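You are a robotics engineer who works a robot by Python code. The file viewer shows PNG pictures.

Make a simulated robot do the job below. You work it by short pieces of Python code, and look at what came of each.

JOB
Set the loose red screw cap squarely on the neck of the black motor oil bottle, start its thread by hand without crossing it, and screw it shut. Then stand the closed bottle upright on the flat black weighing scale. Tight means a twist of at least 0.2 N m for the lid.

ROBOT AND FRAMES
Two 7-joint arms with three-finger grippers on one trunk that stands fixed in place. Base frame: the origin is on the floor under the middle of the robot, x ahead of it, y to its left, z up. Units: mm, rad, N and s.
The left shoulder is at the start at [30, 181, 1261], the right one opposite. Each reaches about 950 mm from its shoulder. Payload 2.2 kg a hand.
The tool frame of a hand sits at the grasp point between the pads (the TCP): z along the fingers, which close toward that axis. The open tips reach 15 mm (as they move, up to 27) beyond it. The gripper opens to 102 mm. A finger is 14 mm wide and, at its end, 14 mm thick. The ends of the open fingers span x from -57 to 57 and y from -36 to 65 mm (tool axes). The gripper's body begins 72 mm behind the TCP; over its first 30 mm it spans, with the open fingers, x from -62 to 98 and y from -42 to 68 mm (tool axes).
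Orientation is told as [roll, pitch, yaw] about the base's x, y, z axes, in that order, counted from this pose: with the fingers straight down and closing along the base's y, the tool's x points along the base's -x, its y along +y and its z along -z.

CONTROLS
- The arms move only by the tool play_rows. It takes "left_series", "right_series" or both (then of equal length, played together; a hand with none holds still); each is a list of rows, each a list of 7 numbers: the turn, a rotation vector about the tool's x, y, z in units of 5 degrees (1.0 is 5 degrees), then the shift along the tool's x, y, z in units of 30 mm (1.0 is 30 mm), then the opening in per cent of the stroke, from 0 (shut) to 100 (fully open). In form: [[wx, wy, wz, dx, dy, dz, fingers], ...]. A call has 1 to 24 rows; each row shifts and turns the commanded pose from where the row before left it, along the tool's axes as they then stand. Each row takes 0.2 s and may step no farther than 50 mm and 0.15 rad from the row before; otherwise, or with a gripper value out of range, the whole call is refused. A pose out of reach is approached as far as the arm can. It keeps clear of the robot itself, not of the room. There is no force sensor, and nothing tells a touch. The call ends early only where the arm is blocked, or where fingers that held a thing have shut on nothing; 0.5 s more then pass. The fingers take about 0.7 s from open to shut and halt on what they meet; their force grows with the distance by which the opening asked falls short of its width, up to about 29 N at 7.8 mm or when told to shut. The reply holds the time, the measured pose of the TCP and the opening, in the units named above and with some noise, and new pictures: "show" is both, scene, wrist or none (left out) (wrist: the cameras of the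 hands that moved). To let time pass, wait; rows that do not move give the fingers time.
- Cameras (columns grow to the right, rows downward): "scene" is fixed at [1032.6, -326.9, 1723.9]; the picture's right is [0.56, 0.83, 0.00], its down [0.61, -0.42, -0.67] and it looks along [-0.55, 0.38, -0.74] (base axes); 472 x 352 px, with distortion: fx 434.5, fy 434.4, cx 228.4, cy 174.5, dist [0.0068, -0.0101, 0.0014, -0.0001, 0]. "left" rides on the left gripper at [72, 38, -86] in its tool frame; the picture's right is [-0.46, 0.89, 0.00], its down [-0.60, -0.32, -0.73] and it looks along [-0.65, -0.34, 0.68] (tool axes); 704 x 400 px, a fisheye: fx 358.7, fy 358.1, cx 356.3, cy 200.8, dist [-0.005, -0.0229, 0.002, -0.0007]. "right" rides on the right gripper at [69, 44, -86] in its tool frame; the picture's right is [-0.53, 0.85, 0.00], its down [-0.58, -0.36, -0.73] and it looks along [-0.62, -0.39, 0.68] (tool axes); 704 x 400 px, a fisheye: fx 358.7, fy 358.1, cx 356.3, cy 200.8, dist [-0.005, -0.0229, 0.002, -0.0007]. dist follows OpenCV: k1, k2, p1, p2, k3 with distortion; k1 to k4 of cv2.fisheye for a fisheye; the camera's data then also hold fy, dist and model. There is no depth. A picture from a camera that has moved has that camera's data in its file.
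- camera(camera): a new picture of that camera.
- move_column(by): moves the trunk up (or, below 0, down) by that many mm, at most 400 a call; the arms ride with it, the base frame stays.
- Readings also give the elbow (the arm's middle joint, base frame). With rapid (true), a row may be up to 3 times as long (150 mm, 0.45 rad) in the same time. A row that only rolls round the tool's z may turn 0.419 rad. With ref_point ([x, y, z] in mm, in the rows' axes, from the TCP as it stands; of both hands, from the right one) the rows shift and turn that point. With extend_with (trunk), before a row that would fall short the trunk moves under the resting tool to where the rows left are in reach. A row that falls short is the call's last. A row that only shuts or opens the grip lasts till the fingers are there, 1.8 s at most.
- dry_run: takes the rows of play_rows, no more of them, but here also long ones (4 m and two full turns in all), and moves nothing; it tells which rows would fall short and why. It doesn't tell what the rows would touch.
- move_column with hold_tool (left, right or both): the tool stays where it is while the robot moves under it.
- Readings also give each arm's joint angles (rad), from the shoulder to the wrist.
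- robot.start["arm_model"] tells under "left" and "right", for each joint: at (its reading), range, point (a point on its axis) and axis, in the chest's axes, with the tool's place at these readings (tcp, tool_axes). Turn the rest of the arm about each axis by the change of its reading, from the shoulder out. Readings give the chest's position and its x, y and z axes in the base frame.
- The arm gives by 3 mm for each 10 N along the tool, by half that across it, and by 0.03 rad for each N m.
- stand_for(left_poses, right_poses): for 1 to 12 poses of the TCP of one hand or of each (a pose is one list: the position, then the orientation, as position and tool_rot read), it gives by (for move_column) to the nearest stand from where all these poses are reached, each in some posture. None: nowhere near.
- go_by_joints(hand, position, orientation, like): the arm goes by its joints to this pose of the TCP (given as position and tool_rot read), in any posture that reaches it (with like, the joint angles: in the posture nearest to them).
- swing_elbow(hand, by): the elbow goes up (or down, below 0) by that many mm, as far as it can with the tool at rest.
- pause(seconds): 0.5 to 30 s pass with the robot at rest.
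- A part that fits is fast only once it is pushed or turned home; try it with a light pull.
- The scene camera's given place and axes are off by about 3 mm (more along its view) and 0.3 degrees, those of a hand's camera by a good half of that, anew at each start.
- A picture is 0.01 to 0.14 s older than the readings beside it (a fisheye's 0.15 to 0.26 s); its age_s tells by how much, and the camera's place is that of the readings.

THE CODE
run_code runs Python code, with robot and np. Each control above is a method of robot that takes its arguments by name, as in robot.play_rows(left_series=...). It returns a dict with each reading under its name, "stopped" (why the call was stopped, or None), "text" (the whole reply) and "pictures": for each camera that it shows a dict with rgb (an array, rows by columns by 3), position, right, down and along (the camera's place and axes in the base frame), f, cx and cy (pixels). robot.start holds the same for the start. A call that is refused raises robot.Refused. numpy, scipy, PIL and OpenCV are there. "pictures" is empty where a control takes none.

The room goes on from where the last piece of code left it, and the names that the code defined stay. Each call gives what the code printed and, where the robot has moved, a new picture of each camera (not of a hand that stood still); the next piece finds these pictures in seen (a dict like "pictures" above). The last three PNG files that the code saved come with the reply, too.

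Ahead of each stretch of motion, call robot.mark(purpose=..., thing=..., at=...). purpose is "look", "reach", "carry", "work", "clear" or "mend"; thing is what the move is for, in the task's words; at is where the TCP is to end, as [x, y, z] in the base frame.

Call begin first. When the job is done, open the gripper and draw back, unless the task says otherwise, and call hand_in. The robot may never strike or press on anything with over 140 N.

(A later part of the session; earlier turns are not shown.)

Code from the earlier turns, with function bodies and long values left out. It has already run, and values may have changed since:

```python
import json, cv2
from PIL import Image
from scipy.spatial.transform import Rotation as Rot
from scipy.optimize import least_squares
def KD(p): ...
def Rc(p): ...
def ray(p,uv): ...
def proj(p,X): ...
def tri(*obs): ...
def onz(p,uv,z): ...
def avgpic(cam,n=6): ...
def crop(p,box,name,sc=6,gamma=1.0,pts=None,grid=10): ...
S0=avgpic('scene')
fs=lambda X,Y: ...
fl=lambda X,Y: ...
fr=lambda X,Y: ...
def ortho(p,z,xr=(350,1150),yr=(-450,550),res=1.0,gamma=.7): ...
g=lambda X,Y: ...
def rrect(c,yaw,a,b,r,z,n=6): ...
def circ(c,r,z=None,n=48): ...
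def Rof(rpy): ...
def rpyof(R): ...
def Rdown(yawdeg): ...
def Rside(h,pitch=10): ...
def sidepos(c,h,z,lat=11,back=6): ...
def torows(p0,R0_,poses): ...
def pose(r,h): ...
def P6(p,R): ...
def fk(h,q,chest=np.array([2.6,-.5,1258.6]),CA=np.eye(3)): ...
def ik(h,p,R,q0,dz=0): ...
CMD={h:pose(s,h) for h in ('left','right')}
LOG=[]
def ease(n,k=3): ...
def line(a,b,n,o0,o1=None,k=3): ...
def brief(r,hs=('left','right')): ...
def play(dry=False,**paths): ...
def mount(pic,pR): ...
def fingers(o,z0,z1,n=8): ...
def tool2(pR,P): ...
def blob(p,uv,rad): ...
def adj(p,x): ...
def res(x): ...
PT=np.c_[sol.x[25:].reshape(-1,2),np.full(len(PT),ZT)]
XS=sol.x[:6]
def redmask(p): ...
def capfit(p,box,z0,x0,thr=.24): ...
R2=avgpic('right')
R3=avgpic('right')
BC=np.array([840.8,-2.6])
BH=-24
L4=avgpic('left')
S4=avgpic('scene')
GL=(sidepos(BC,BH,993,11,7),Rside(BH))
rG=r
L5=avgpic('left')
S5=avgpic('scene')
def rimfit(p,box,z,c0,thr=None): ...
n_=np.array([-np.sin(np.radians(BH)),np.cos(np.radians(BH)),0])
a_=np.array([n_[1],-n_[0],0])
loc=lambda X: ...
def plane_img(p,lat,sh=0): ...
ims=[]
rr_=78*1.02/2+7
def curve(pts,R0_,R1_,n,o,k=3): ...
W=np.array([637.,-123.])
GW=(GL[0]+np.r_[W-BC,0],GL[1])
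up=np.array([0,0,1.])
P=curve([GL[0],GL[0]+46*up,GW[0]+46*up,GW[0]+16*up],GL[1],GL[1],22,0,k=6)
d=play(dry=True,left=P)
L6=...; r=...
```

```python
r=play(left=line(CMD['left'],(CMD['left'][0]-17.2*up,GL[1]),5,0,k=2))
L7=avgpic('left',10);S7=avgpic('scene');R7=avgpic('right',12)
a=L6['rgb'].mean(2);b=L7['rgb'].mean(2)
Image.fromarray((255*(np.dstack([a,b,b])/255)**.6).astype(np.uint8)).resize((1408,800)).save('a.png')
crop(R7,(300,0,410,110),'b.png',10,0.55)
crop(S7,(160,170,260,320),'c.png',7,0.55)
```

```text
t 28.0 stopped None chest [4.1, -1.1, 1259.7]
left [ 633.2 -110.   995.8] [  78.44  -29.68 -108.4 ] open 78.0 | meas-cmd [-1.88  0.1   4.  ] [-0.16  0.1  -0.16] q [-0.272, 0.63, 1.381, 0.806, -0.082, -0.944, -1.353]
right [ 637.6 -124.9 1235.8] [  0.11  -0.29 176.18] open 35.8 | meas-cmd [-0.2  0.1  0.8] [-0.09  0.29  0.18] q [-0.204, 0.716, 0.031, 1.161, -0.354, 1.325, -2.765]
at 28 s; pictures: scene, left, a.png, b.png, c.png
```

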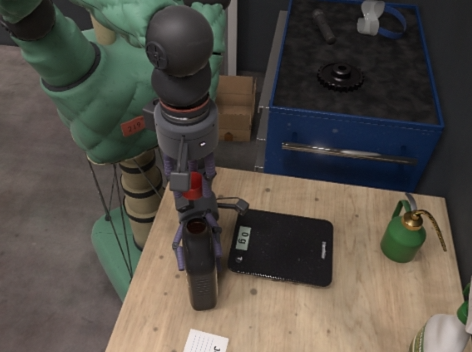

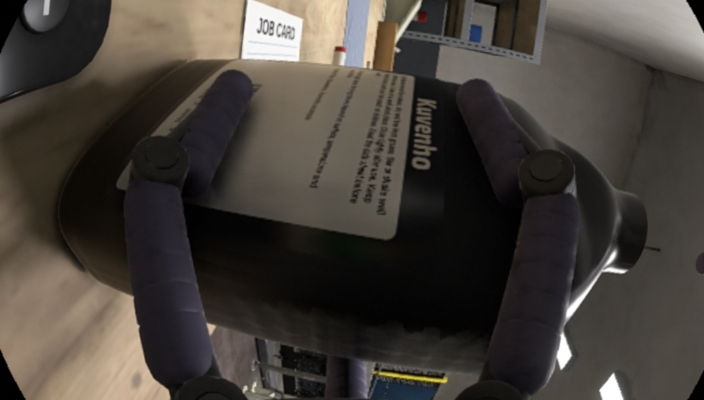

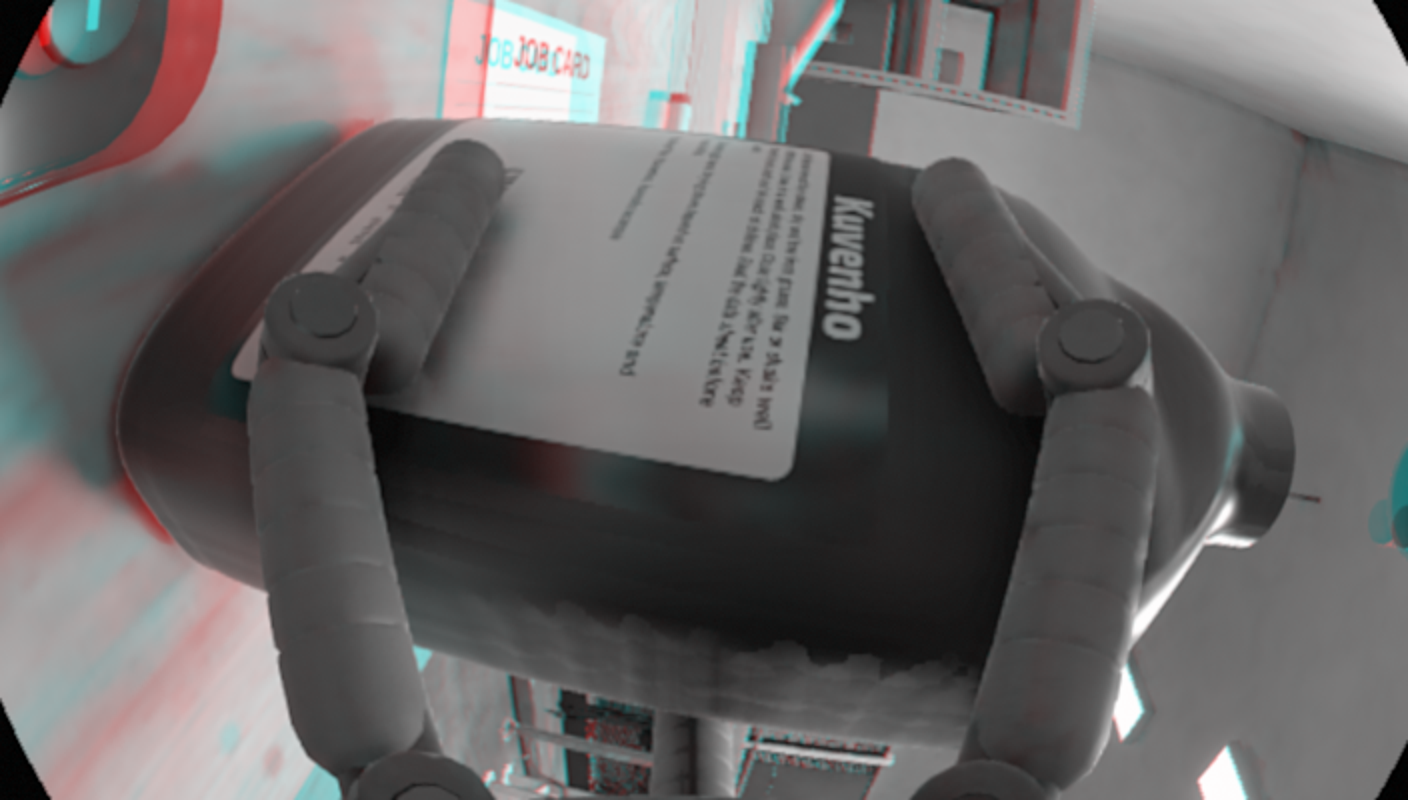

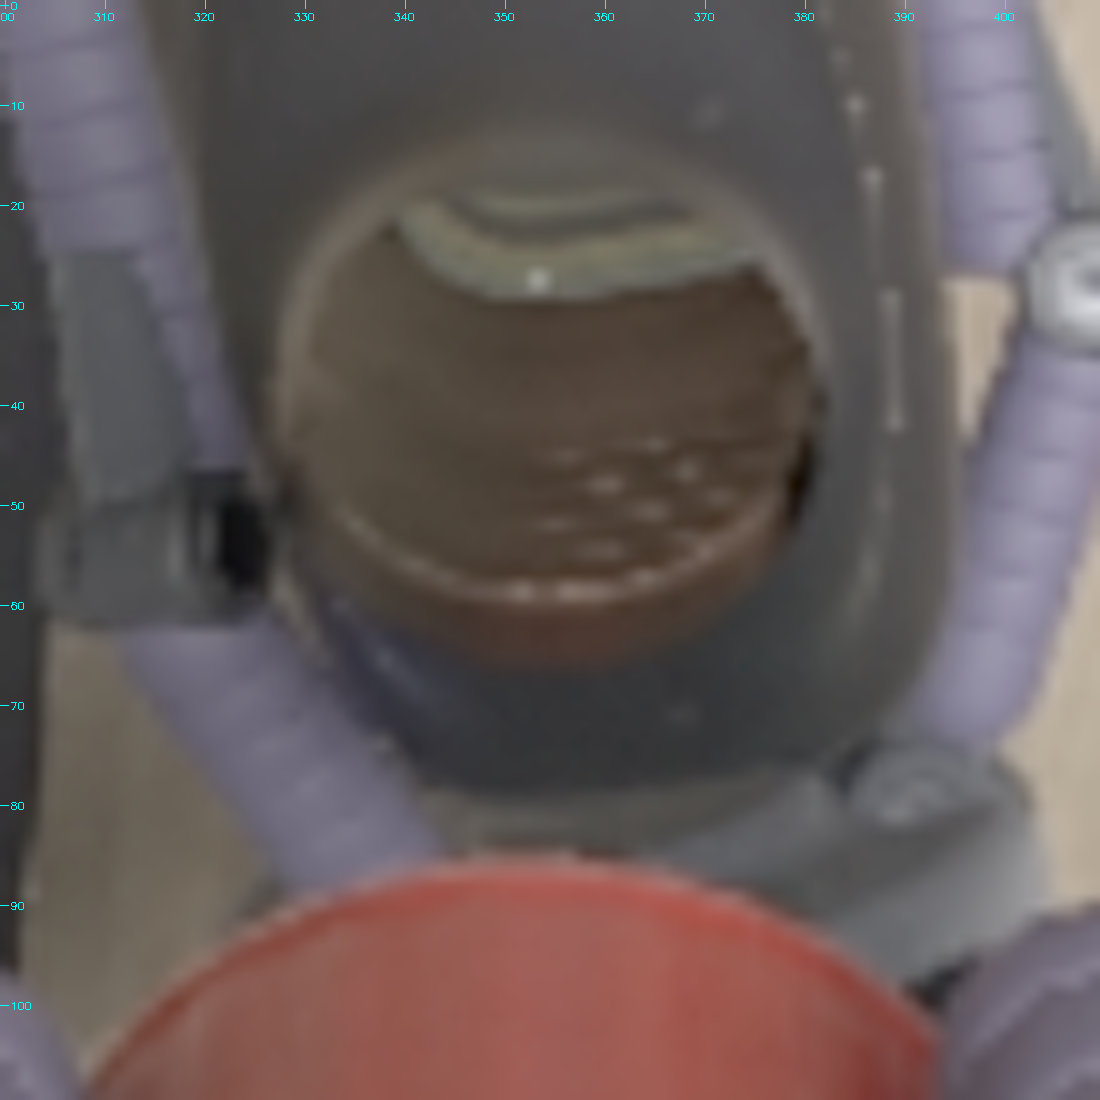

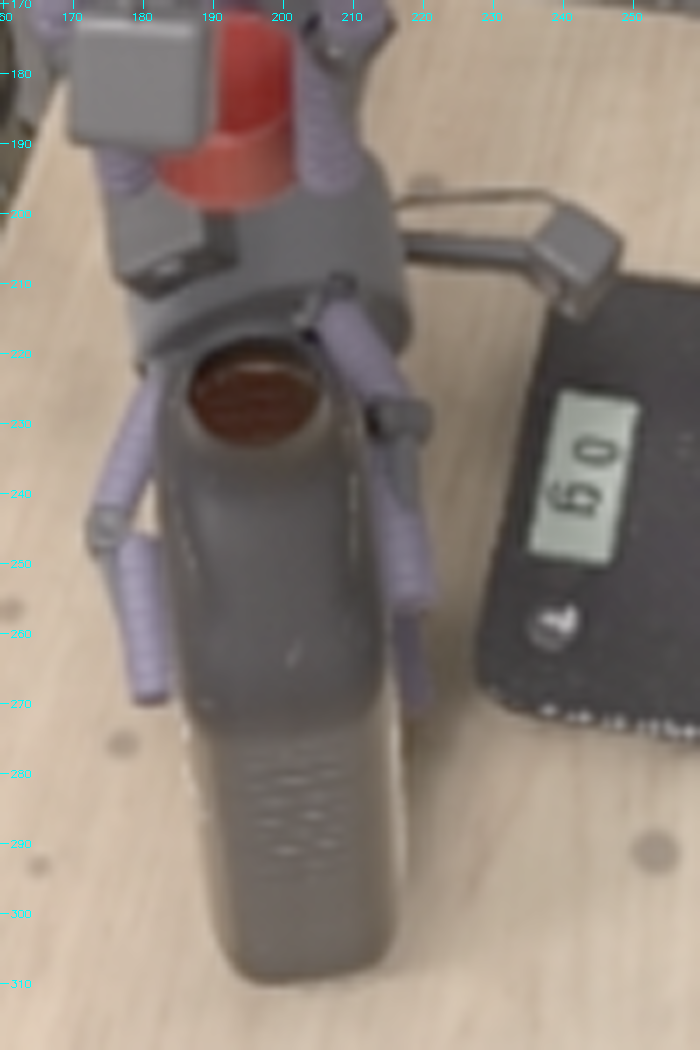

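```python
pts=np.array([(560,672),(470,657),(380,612),(310,535),(305,340),(350,265),(400,225),(550,187),(700,212),(765,265),(810,350),(825,410),(803,520),(760,587),(680,647)])/10-.5+[300,0]
for z in (1109,1112,1115):
    X=onz(R7,pts,z);q=least_squares(lambda x:np.hypot(*(X[:,:2]-x[:2]).T)-x[2],[637,-124,16]);print(z,q.x,q.fun.std())
ps=np.array([(255,446),(190,395),(322,390),(255,337),(210,430),(303,427),(210,355),(300,353)])/7-.5+[160,170]
for z in (1109,1112,1115):
    X=onz(adj(S7,XS),ps,z);q=least_squares(lambda x:np.hypot(*(X[:,:2]-x[:2]).T)-x[2],[637,-124,16]);print('scene',z,q.x,q.fun.std())
print('cap on table',capfit(R2,(290,75,415,210),898,[636,-125,19,21],.26),pose(LOG[1],'right')[0])
for dz in (30,32,34): print('cap',dz,capfit(R7,(290,80,415,210),1235.8-dz,[636,-125,19,21],.2))
print(pose(r,'right')[0],mount(R7,pose(r,'right'))[0])
pG,RG=pose(rG,'left');NT=RG.T@(np.array([841.3,-3.8,1111.5])-pG);print('neck by left hand',tool2(pose(r,'left'),NT))
```

```text
1109 [ 635.18 -122.76   16.87] 0.20900573139909684
1112 [ 636.14 -123.47   16.64] 0.20605367304601466
1115 [ 637.11 -124.17   16.4 ] 0.20310161469292146
scene 1109 [ 635.87 -122.93   16.2 ] 0.30618313386580603
scene 1112 [ 637.8  -123.92   16.13] 0.30469349813097274
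scene 1115 [ 639.73 -124.91   16.05] 0.3032038623960948
cap on table (array([ 636.36, -123.37,   17.81,   25.51]), np.float64(0.852428230047455)) [ 636.  -125.1  929.7]
cap 30 (array([ 639.44, -124.42,   17.46,   25.64]), np.float64(0.8910108399741494))
cap 32 (array([ 638.34, -123.59,   17.76,   26.06]), np.float64(0.8910981039793019))
cap 34 (array([ 637.23, -122.75,   18.06,   26.49]), np.float64(0.8911826250902368))
[ 637.6 -124.9 1235.8] [ 68.41  43.49 -85.86]
neck by left hand [ 637.48 -123.58 1112.13]
at 28 s; pictures: none, as the robot has not moved
```

```python
from scipy.ndimage import map_coordinates, gaussian_filter1d
def edge_col(img,x,y0,y1,sign):
    g=gaussian_filter1d(img[:,x-1:x+2].mean(1),.8,order=1)*sign;i=y0+np.argmax(g[y0:y1]);return i+.5*(g[i-1]-g[i+1])/(g[i-1]-2*g[i]+g[i+1])
def cap_edges(p):
    a=p['rgb'];img=a[...,0]-a[...,1]
    B=[(x,edge_col(img,x,80,108,1)) for x in range(316,390,2)]
    T_=[(x,edge_col(img,x,172,208,-1)) for x in range(310,398,2)]
    return np.array(B),np.array(T_)
for nm,p,zt,tc in [('R2',R2,929.7,pose(LOG[1],'right')[0]),('R3',R3,1235.3,pose(LOG[2],'right')[0]),('R7',R7,1235.8,pose(r,'right')[0])]:
    B,T_=cap_edges(p)
    for dz in (30,31.7,33.5):
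        def f(x): return np.r_[np.hypot(*(onz(p,B,zt-dz)[:,:2]-x[:2]).T)-x[2],np.hypot(*(onz(p,T_,zt-dz+x[3])[:,:2]-x[:2]).T)-x[2]+.3]
        q=least_squares(f,[637,-124,19,21],loss='soft_l1',f_scale=.2);print(nm,dz,q.x,q.x[:2]-tc[:2],q.fun.std().round(2))
kk=[(0,blob(R2,(112,119),13)),(6,blob(R2,(534,89),8)),(5,blob(R2,(517,226),8)),(2,blob(R2,(322,343),5))]
q=least_squares(lambda x:np.r_[np.concatenate([(proj(adj(R2,x),PT[i])-uv)/.5 for i,uv in kk]),x/[3,3,3,.2,.2,.2]],np.zeros(6));print(q.x,q.fun)
```

```text
R2 30 [ 636.2  -123.53   18.7    21.95] [0.2  1.57] 0.13
R2 31.7 [ 635.24 -122.81   18.97   22.28] [-0.76  2.29] 0.13
R2 33.5 [ 634.23 -122.05   19.25   22.62] [-1.77  3.05] 0.13
R3 30 [ 639.65 -122.63   18.6    21.53] [1.55 1.87] 0.14
R3 31.7 [ 638.69 -121.91   18.88   21.85] [0.59 2.59] 0.14
R3 33.5 [ 637.67 -121.14   19.17   22.19] [-0.43  3.36] 0.14
R7 30 [ 638.   -123.44   18.84   21.39] [0.4  1.46] 0.1
R7 31.7 [ 637.04 -122.72   19.11   21.71] [-0.56  2.18] 0.1
R7 33.5 [ 636.03 -121.96   19.4    22.04] [-1.57  2.94] 0.11
[-0.99 -1.13 -0.73  0.01  0.02 -0.11] [ 0.15 -0.01  0.67 -0.19 -1.11  0.    0.16  0.27 -0.33 -0.38 -0.24  0.07  0.1  -0.54]
at 28 s; pictures: none, as the robot has not moved
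```

```python
TC=Rot.from_rotvec(np.radians([.09,-.29,0])).as_matrix()
robot.mark(purpose='carry',thing='red screw cap',at=[637,-125,1132])
r=play(right=line(CMD['right'],(np.array([637.2,-125.6,1151.]),TC@Rdown(176)),8,0,k=3))
L8=avgpic('left',12);S8=avgpic('scene');R8=avgpic('right',12)
crop(L8,(570,150,704,310),'a.png',7,0.55)
crop(R8,(280,30,430,130),'b.png',8,0.5)
crop(S8,(160,180,240,260),'c.png',10,0.55)
```

```text
t 30.0 stopped None chest [4.0, -1.2, 1259.7]
left [ 633.5 -110.   995.7] [  78.44  -29.74 -108.35] open 78.0 | meas-cmd [-1.58  0.1   3.9 ] [-0.21  0.12 -0.1 ] q [-0.272, 0.63, 1.379, 0.806, -0.08, -0.941, -1.353]
right [ 636.8 -126.6 1153.9] [ -0.29   0.46 176.07] open 35.8 | meas-cmd [-0.4 -1.   2.9] [ 0.16 -0.19  0.07] q [-0.155, 0.723, 0.119, 1.253, -0.386, 1.122, -2.737]
at 30 s; pictures: scene, right, a.png, b.png, c.png
```

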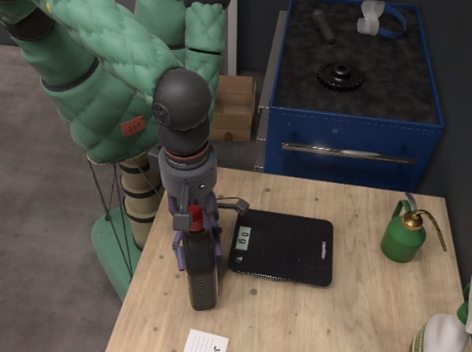

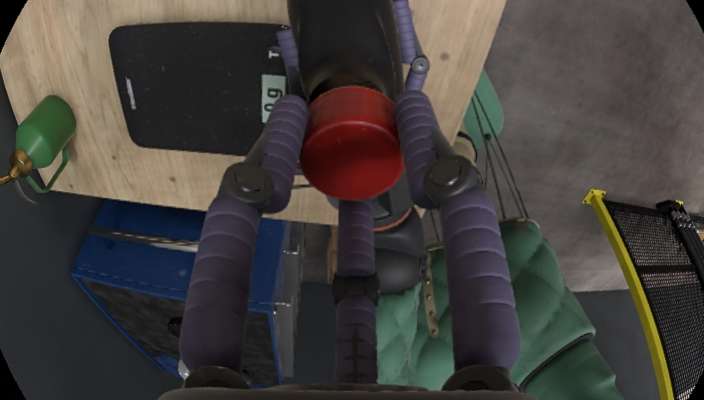

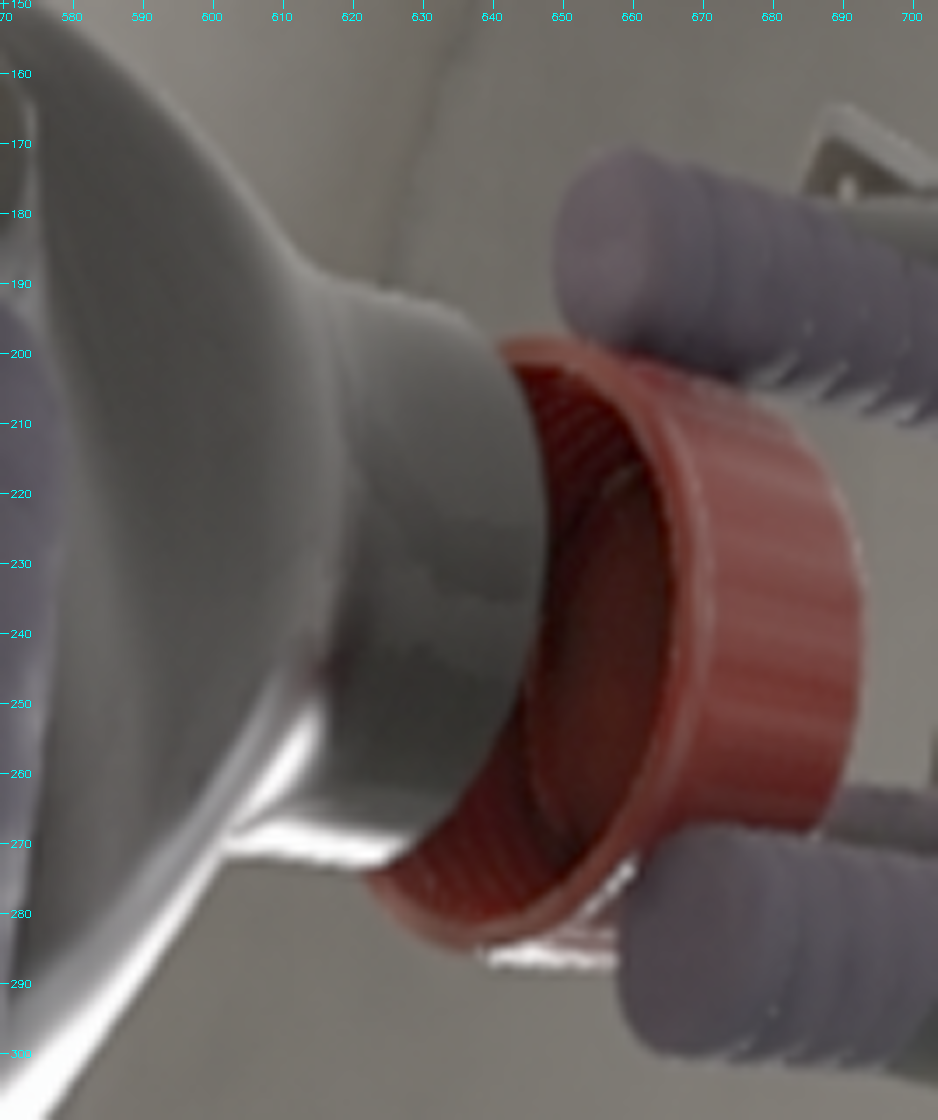

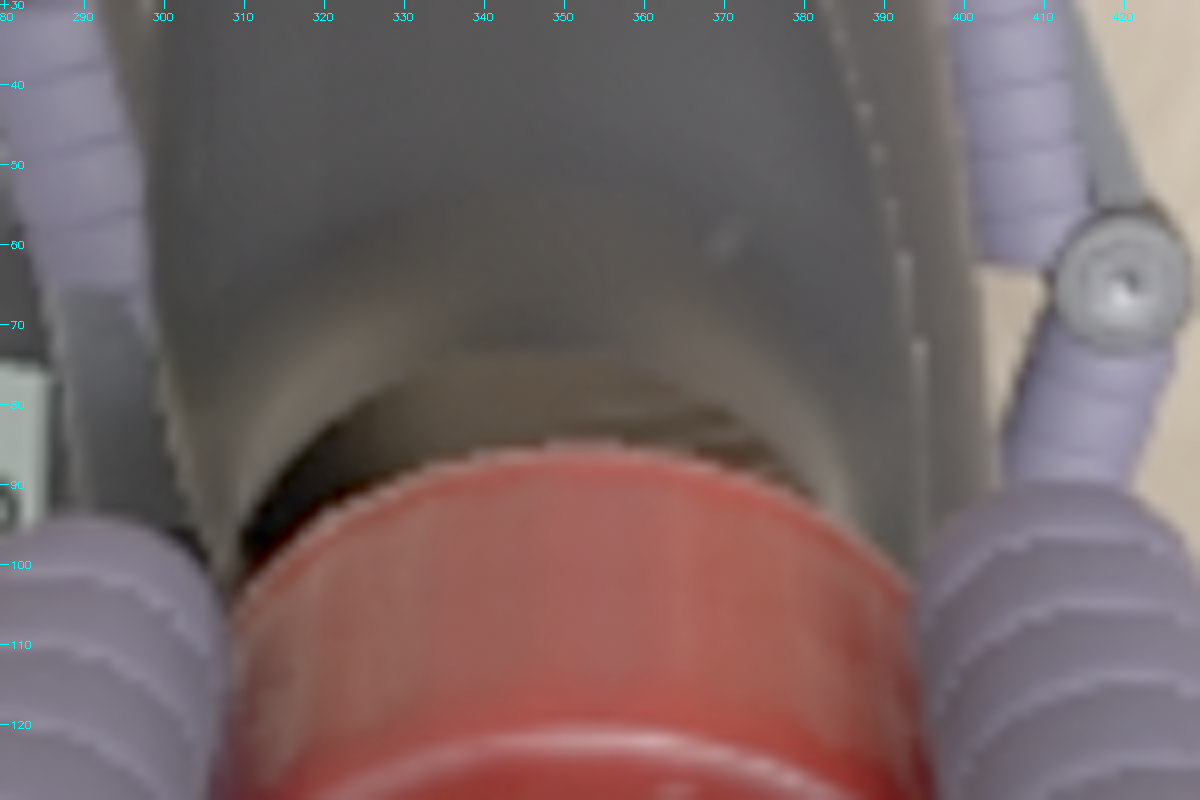

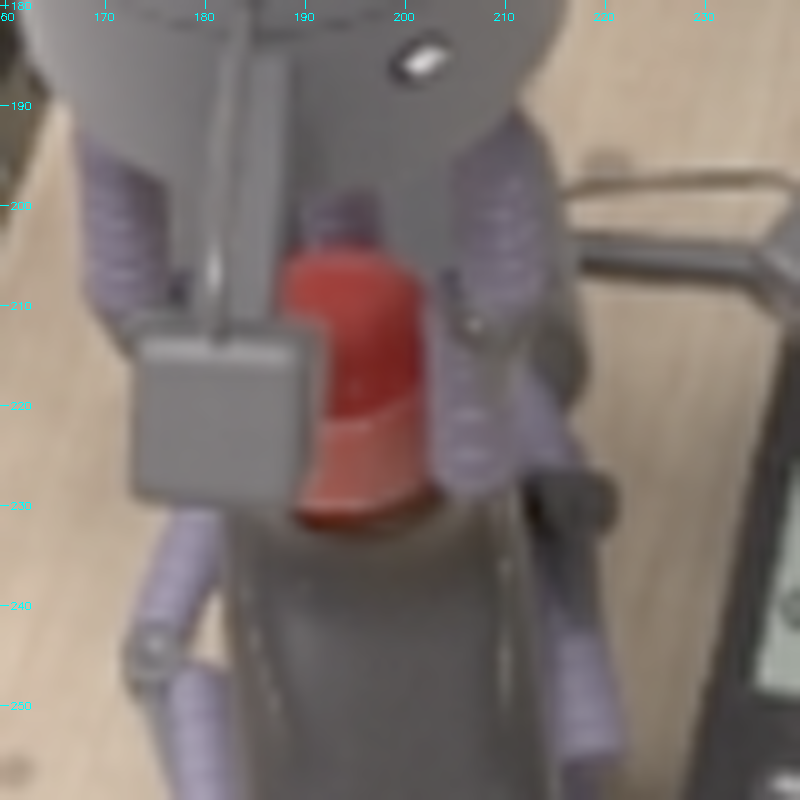

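```python
cl=lambda P:np.array(P)/7-.5+[570,150]
neckL=cl([(470,324),(500,358),(525,410),(543,480),(548,550),(540,630),(520,700),(487,765),(440,825),(395,862)])
capL=cl([(510,342),(540,337),(580,344),(630,376),(675,445),(705,530),(713,610),(703,700),(678,790),(610,895),(560,930),(480,951),(430,940),(390,912),(367,880)])
capLi=cl([(525,364),(560,367),(610,400),(650,470),(673,560),(670,660),(645,760),(600,848),(550,898),(490,921),(440,916),(400,888)])
neckR=np.array([(243,535),(270,485),(320,435),(370,400),(440,366),(520,353),(600,357),(670,380),(730,412),(780,455),(805,485)])/8-.5+[280,30]
def rad(p,uv,c,z): return np.hypot(*(onz(p,uv,z)[:,:2]-c[:2]).T)
def joint(Lp_,Rp_,capL,capLi,neckR):
    B,T_=cap_edges(Rp_)
    def f(x):
        NL,NR,D=x[:3],x[3:6],x[6:9];rn,rc,ri,h=x[9:13]
        return np.r_[(rad(Lp_,neckL,NL,NL[2])-rn)/.25,(rad(Lp_,capL,NL+D,NL[2]+D[2])-rc)/.25,(rad(Lp_,capLi,NL+D,NL[2]+D[2])-ri)/.25,
          (rad(Rp_,neckR,NR,NR[2])-rn+.4)/.3,(rad(Rp_,B,NR+D,NR[2]+D[2])-rc)/.4,(rad(Rp_,T_,NR+D,NR[2]+D[2]+h)-rc+.3)/.4,
          (NL-[637.5,-123.6,1111.5])/2,(NR-[636.2,-123.5,1112])/2,(rc-19.1)/.3,(rn-17)/.4]
    q=least_squares(f,[637,-123,1112,637,-123,1112,0,0,10,17,19,17,21]);sd=np.sqrt(np.diag(np.linalg.inv(q.jac.T@q.jac)));return q.x,sd,q.fun.std()
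x,sd,e=joint(L8,R8,capL,capLi,neckR);print(x,sd,e,sep='\n')
NL=x[:3];NR=x[3:6];D=x[6:9];RN,RC,RI,HC=x[9:]
crop(L8,(570,150,704,310),'a.png',7,0.55,proj(L8,np.vstack([circ(NL,RN),circ(NL-14*up,RN),circ(NL+D,RC),circ(NL+D+HC*up,RC)])))
crop(R8,(280,30,430,130),'b.png',8,0.5,proj(R8,np.vstack([circ(NR,RN-.4),circ(NR+D,RC)])))
print(R8['position']-pose(r,'right')[1]@[68.7,43.8,-85.9])
```

```text
[ 634.79 -119.05 1108.4   638.82 -122.77 1110.93   -2.11   -1.27   13.42   17.16   19.6    17.14   20.11]
[0.41 1.03 0.95 0.61 0.54 1.45 0.2  0.29 0.43 0.16 0.16 0.16 0.72]
0.9733081880016705
[ 636.78 -125.81 1154.87]
at 30 s; pictures: a.png, b.png
```

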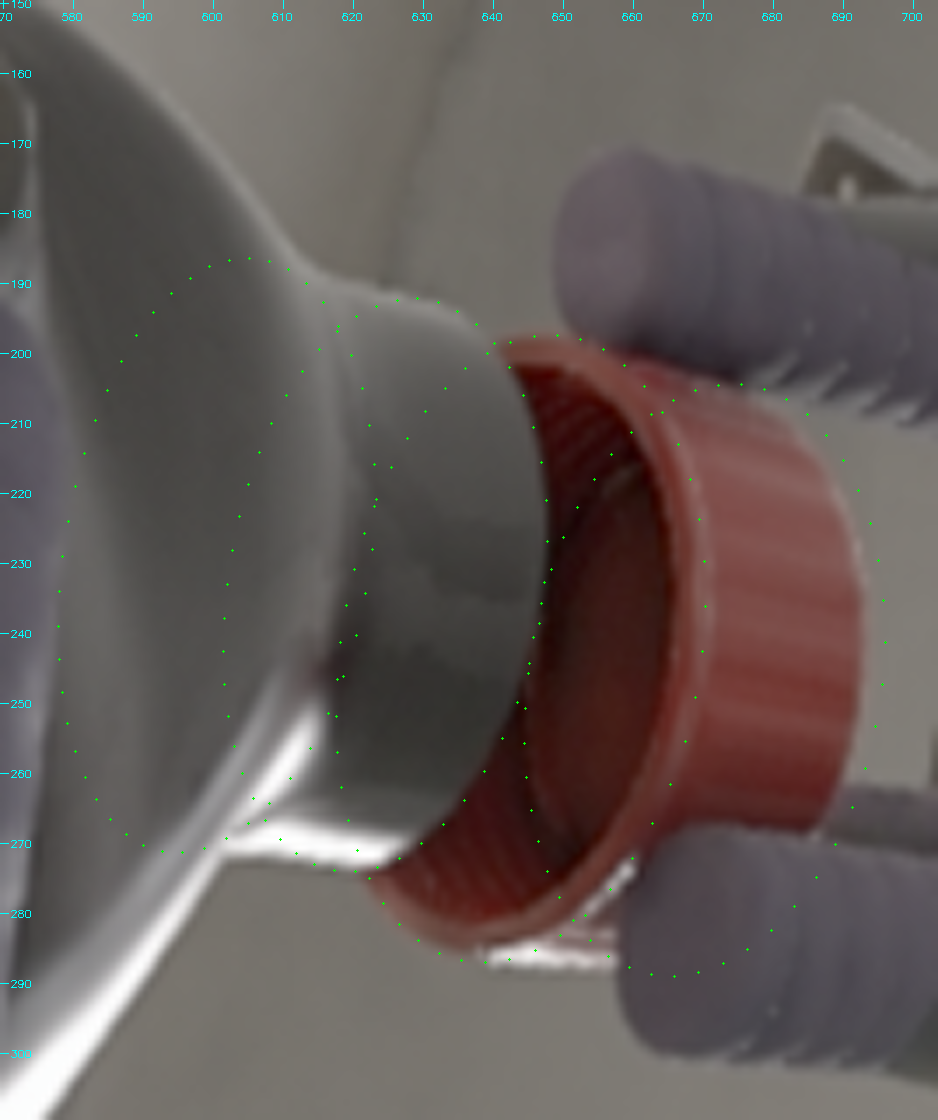

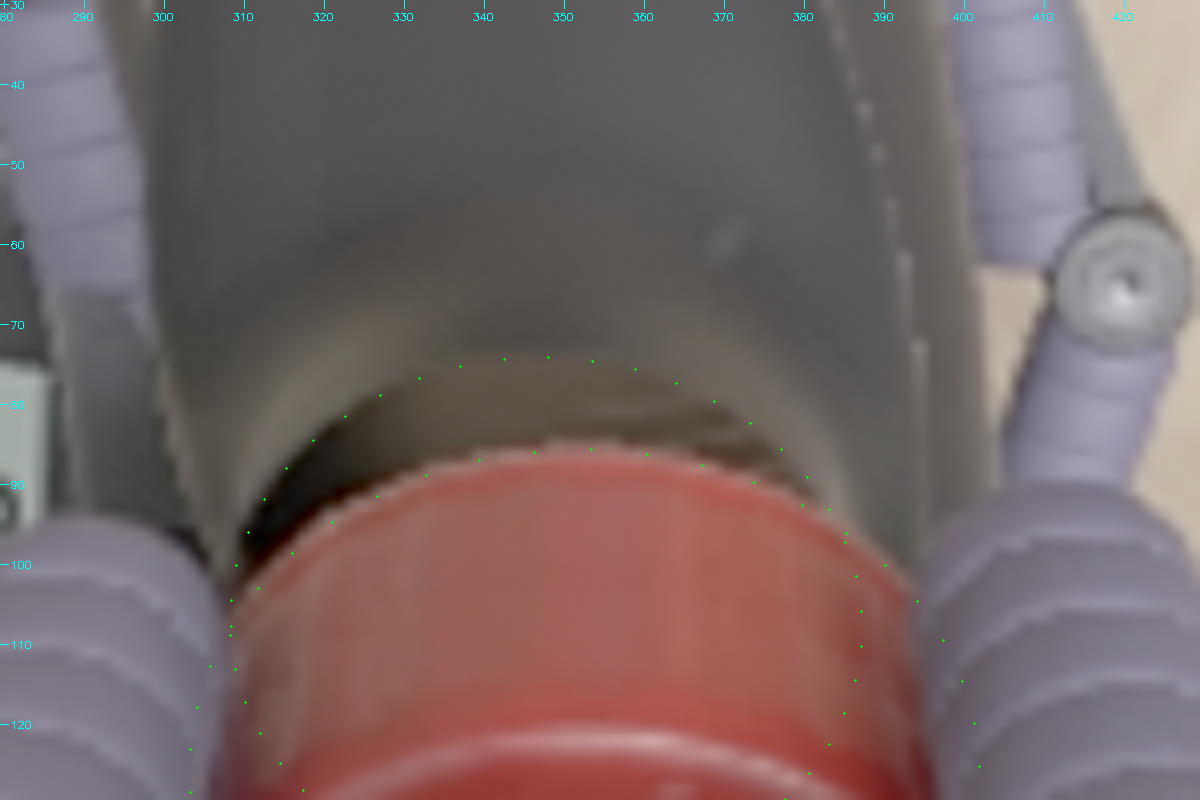

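```python
TC=Rot.from_rotvec(np.radians([-.05,.1,0])).as_matrix()
r=play(right=line(CMD['right'],(CMD['right'][0]+[2.3,1.4,-10],TC@Rdown(176)),4,0,k=1))
L9=avgpic('left',12);R9=avgpic('right',12)
D9=np.array([0,0,3.4])
crop(L9,(570,150,704,310),'a.png',7,0.55,proj(L8,np.vstack([circ(NL,RN),circ(NL+D9,RC)])))
crop(R9,(280,30,430,130),'b.png',8,0.5)
print(R9['position']-pose(r,'right')[1]@[68.7,43.8,-85.9])
```

```text
t 31.0 stopped None chest [2.6, -1.3, 1259.7]
left [ 635.5 -109.5  996.2] [  78.15  -30.19 -108.  ] open 78.0 | meas-cmd [0.42 0.6  4.4 ] [-0.57  0.5   0.1 ] q [-0.271, 0.634, 1.374, 0.805, -0.08, -0.932, -1.342]
right [ 637.9 -126.5 1152.3] [ -0.4    0.46 176.01] open 35.8 | meas-cmd [-1.6 -2.3 11.3] [ 0.42 -0.59  0.01] q [-0.154, 0.738, 0.113, 1.232, -0.38, 1.131, -2.742]
[ 639.24 -123.88 1152.76]
at 31 s; pictures: scene, a.png, b.png
```

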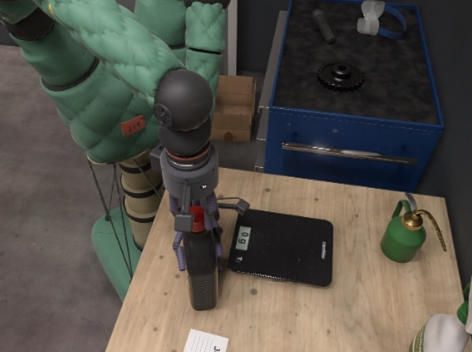

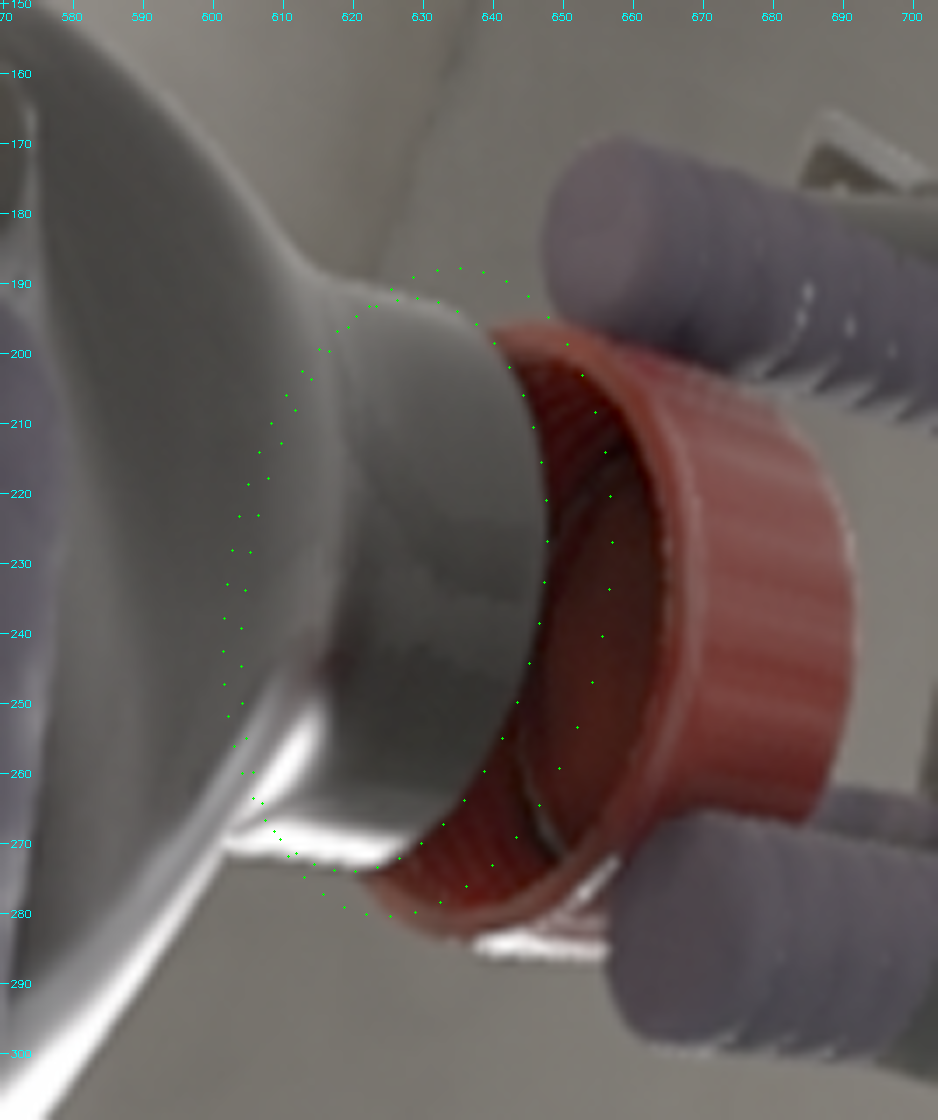

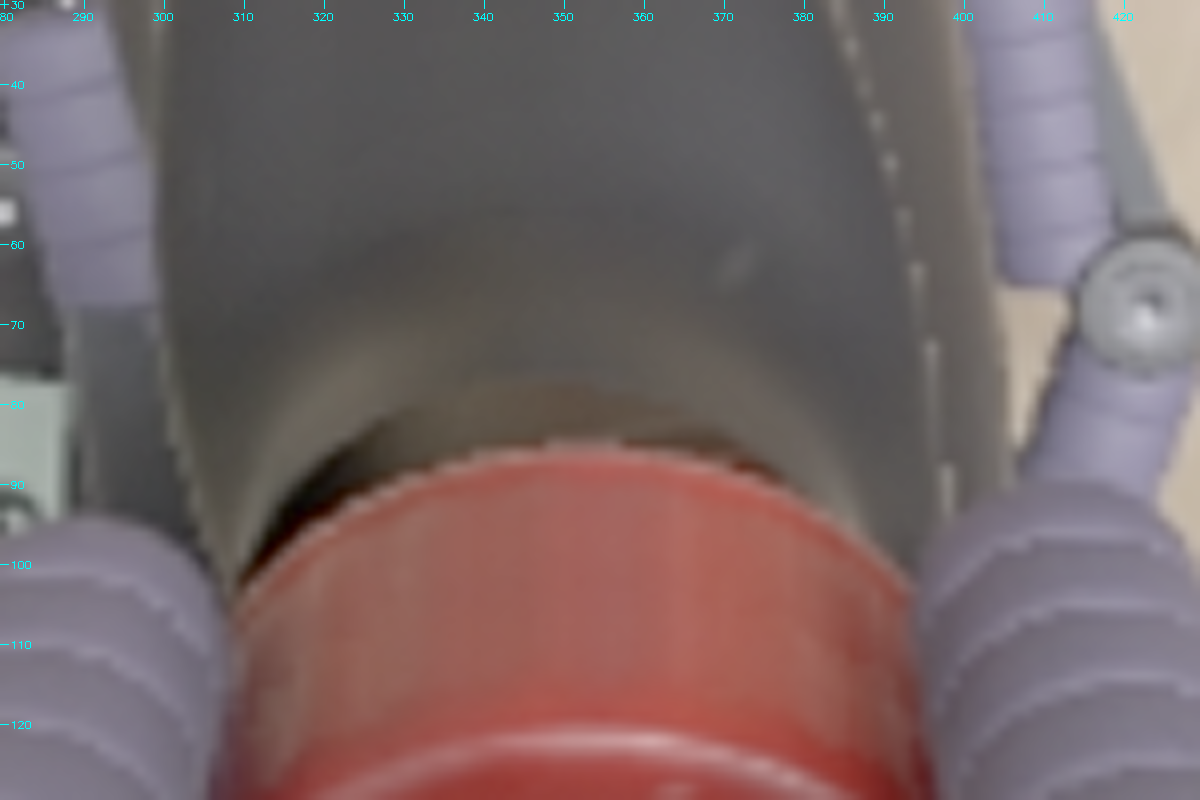

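```python
MR=(np.array([68.7,43.8,-85.9]),Rc(R7)@pose(LOG[6],'right')[1]);ML=(mount(L7,pose(LOG[6],'left'))[0],Rc(L7)@pose(LOG[6],'left')[1])
def tcp_from(p,Mn):
    R=Rc(p).T@Mn[1];return p['position']-R@Mn[0],R
def tilt(R): return np.degrees([R[1,2],-R[0,2]])
def state(Lx,Rx):
    p,R=tcp_from(Rx,MR);q,Q=tcp_from(Lx,ML)
    print('R',p,'tilt',tilt(R),'yaw',np.degrees(rpyof(R)[2]).round(2),'| L',q,'rot',np.degrees(Rot.from_matrix(Q@RG.T).as_rotvec()),'neck',tool2((q,Q),NT),'| cap-neck',tool2((p,R),[0,0,31.7])-tool2((q,Q),NT))
L10=avgpic('left',20);R10=avgpic('right',12);S10=avgpic('scene',10)
for a,b in [(L7,R7),(L8,R8),(L9,R9),(L10,R10)]: state(a,b)
crop(L10,(570,150,704,310),'a.png',7,0.55,proj(L8,np.vstack([circ(NL+[0,0,11.5],RC)])))
im=np.clip((L7['rgb'][170:300,600:704]-25)*5,0,255).astype(np.uint8);Image.fromarray(cv2.resize(im,None,fx=7,fy=7,interpolation=cv2.INTER_CUBIC)).save('b.png')
crop(S10,(100,0,330,330),'c.png',3,0.6)
```

```text
R [ 637.33 -124.57 1235.76] tilt [-0.1   0.29] yaw 176.18 | L [ 633.2 -110.   995.8] rot [-0.1  -0.12  0.14] neck [ 637.48 -123.58 1112.13] | cap-neck [-0.32 -1.04 91.92]
R [ 636.6 -126.  1154.9] tilt [ 0.2  -0.41] yaw 176.17 | L [ 633.58 -109.95  995.75] rot [-0.07 -0.01  0.2 ] neck [ 638.1  -123.6  1112.07] | cap-neck [-1.27 -2.29 11.13]
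R [ 638.97 -123.96 1152.92] tilt [ 0.37 -0.35] yaw 176.09 | L [ 634.25 -110.28  994.78] rot [-0.55  0.51  0.29] neck [ 639.85 -122.94 1111.16] | cap-neck [-0.68 -0.81 10.06]
R [ 638.97 -123.96 1152.92] tilt [ 0.37 -0.35] yaw 176.09 | L [ 634.25 -110.28  994.78] rot [-0.55  0.51  0.29] neck [ 639.85 -122.94 1111.16] | cap-neck [-0.68 -0.81 10.06]
at 31 s; pictures: a.png, b.png, c.png
```

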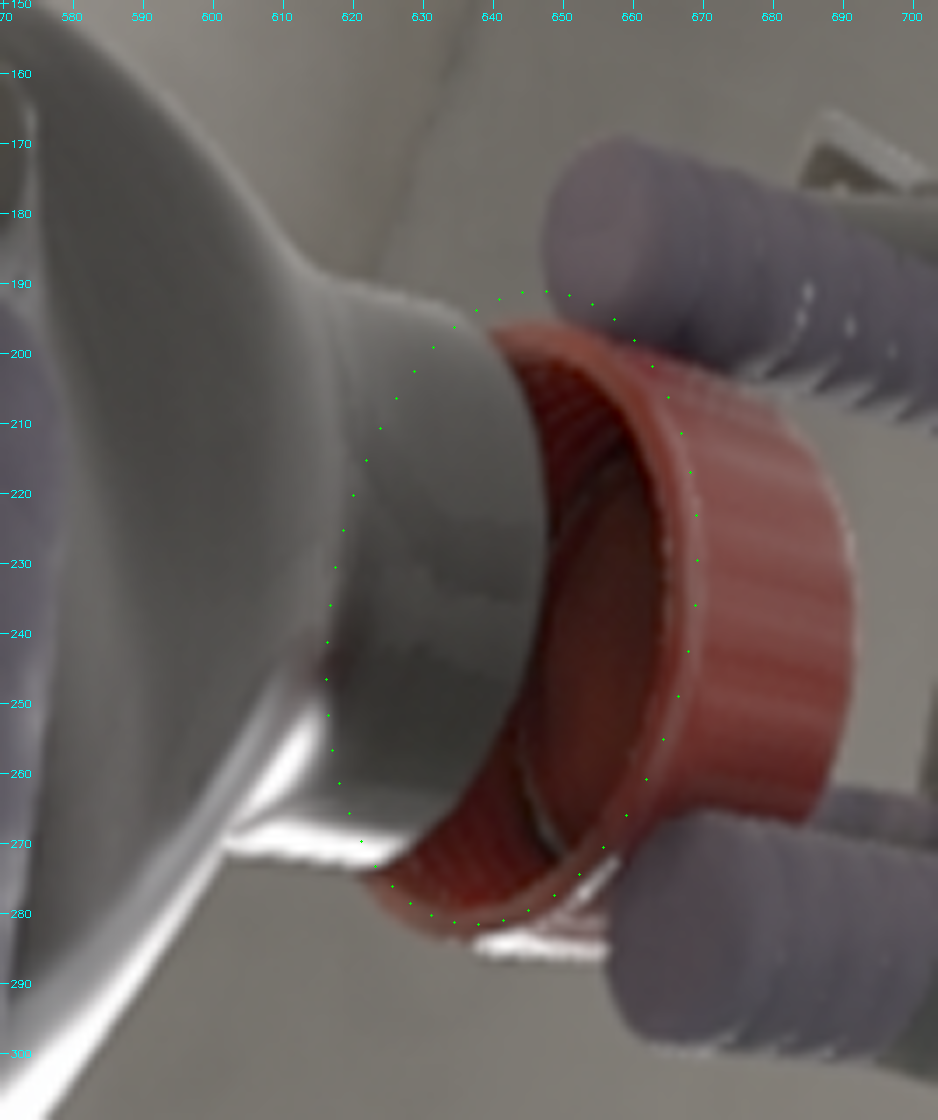

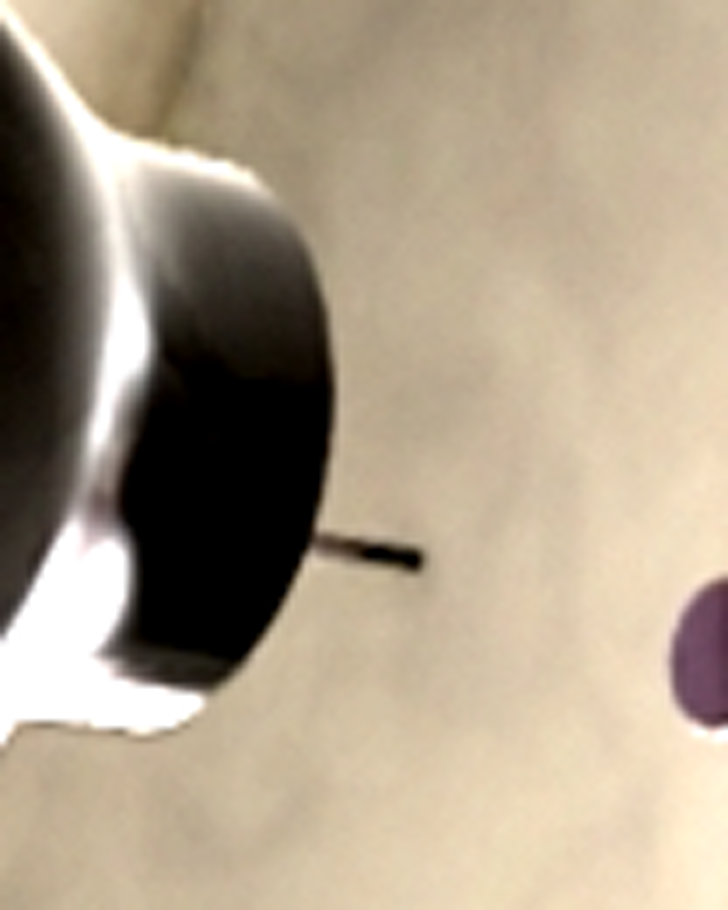

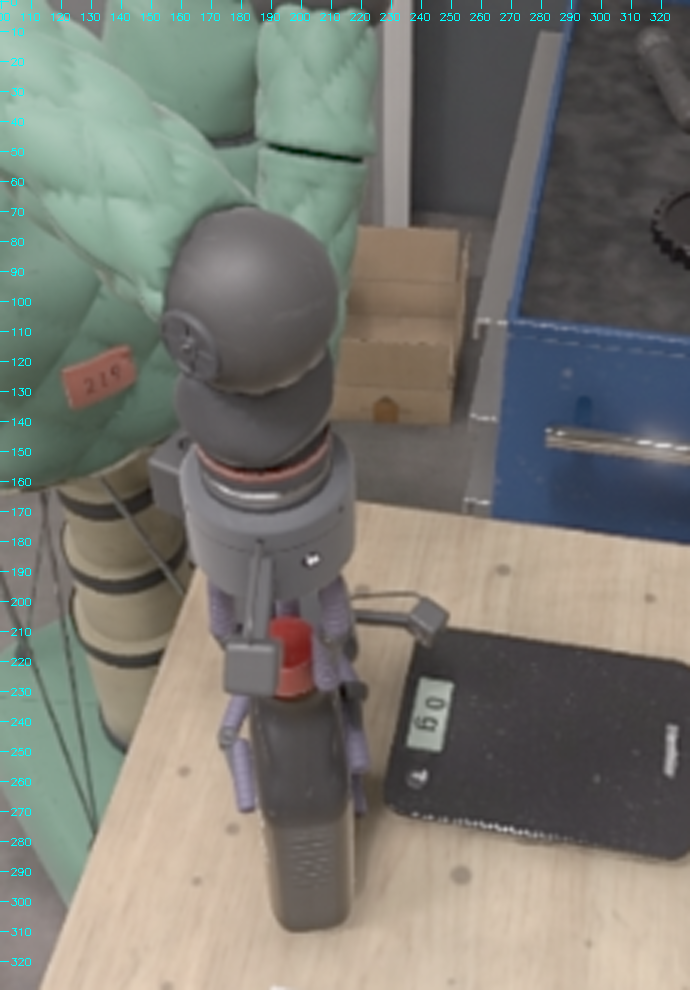

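```python
robot.mark(purpose='mend',thing='red screw cap',at=[639,-124,1156])
r=play(right=line(CMD['right'],(CMD['right'][0]+[0,0,14.5],TC@Rdown(176)),4,0,k=1))
L11=avgpic('left',12);R11=avgpic('right',12);state(L11,R11)
crop(L11,(570,150,704,310),'a.png',7,0.55,proj(L8,np.vstack([circ(NL,RN),circ(NL+[0,0,14],RC)])))
crop(R11,(280,30,430,130),'b.png',8,0.5)
```

```text
t 32.7 stopped None chest [5.0, -0.4, 1259.4]
left [ 633.2 -109.6  995.2] [  78.5   -29.56 -108.4 ] open 78.0 | meas-cmd [-1.88  0.5   3.4 ] [-0.06  0.02 -0.13] q [-0.272, 0.628, 1.381, 0.806, -0.08, -0.946, -1.353]
right [ 639.2 -124.2 1156.5] [ -0.06  -0.06 175.96] open 35.8 | meas-cmd [-0.3 -0.   1. ] [ 0.11 -0.05 -0.04] q [-0.161, 0.737, 0.11, 1.229, -0.38, 1.15, -2.74]
R [ 638.53 -123.44 1155.75] tilt [0.14 0.2 ] yaw 176.12 | L [ 633.55 -110.93  994.4 ] rot [-0.01 -0.22  0.21] neck [ 637.64 -124.7  1110.71] | cap-neck [ 0.77  1.34 13.33]
at 33 s; pictures: scene, right, a.png, b.png
```

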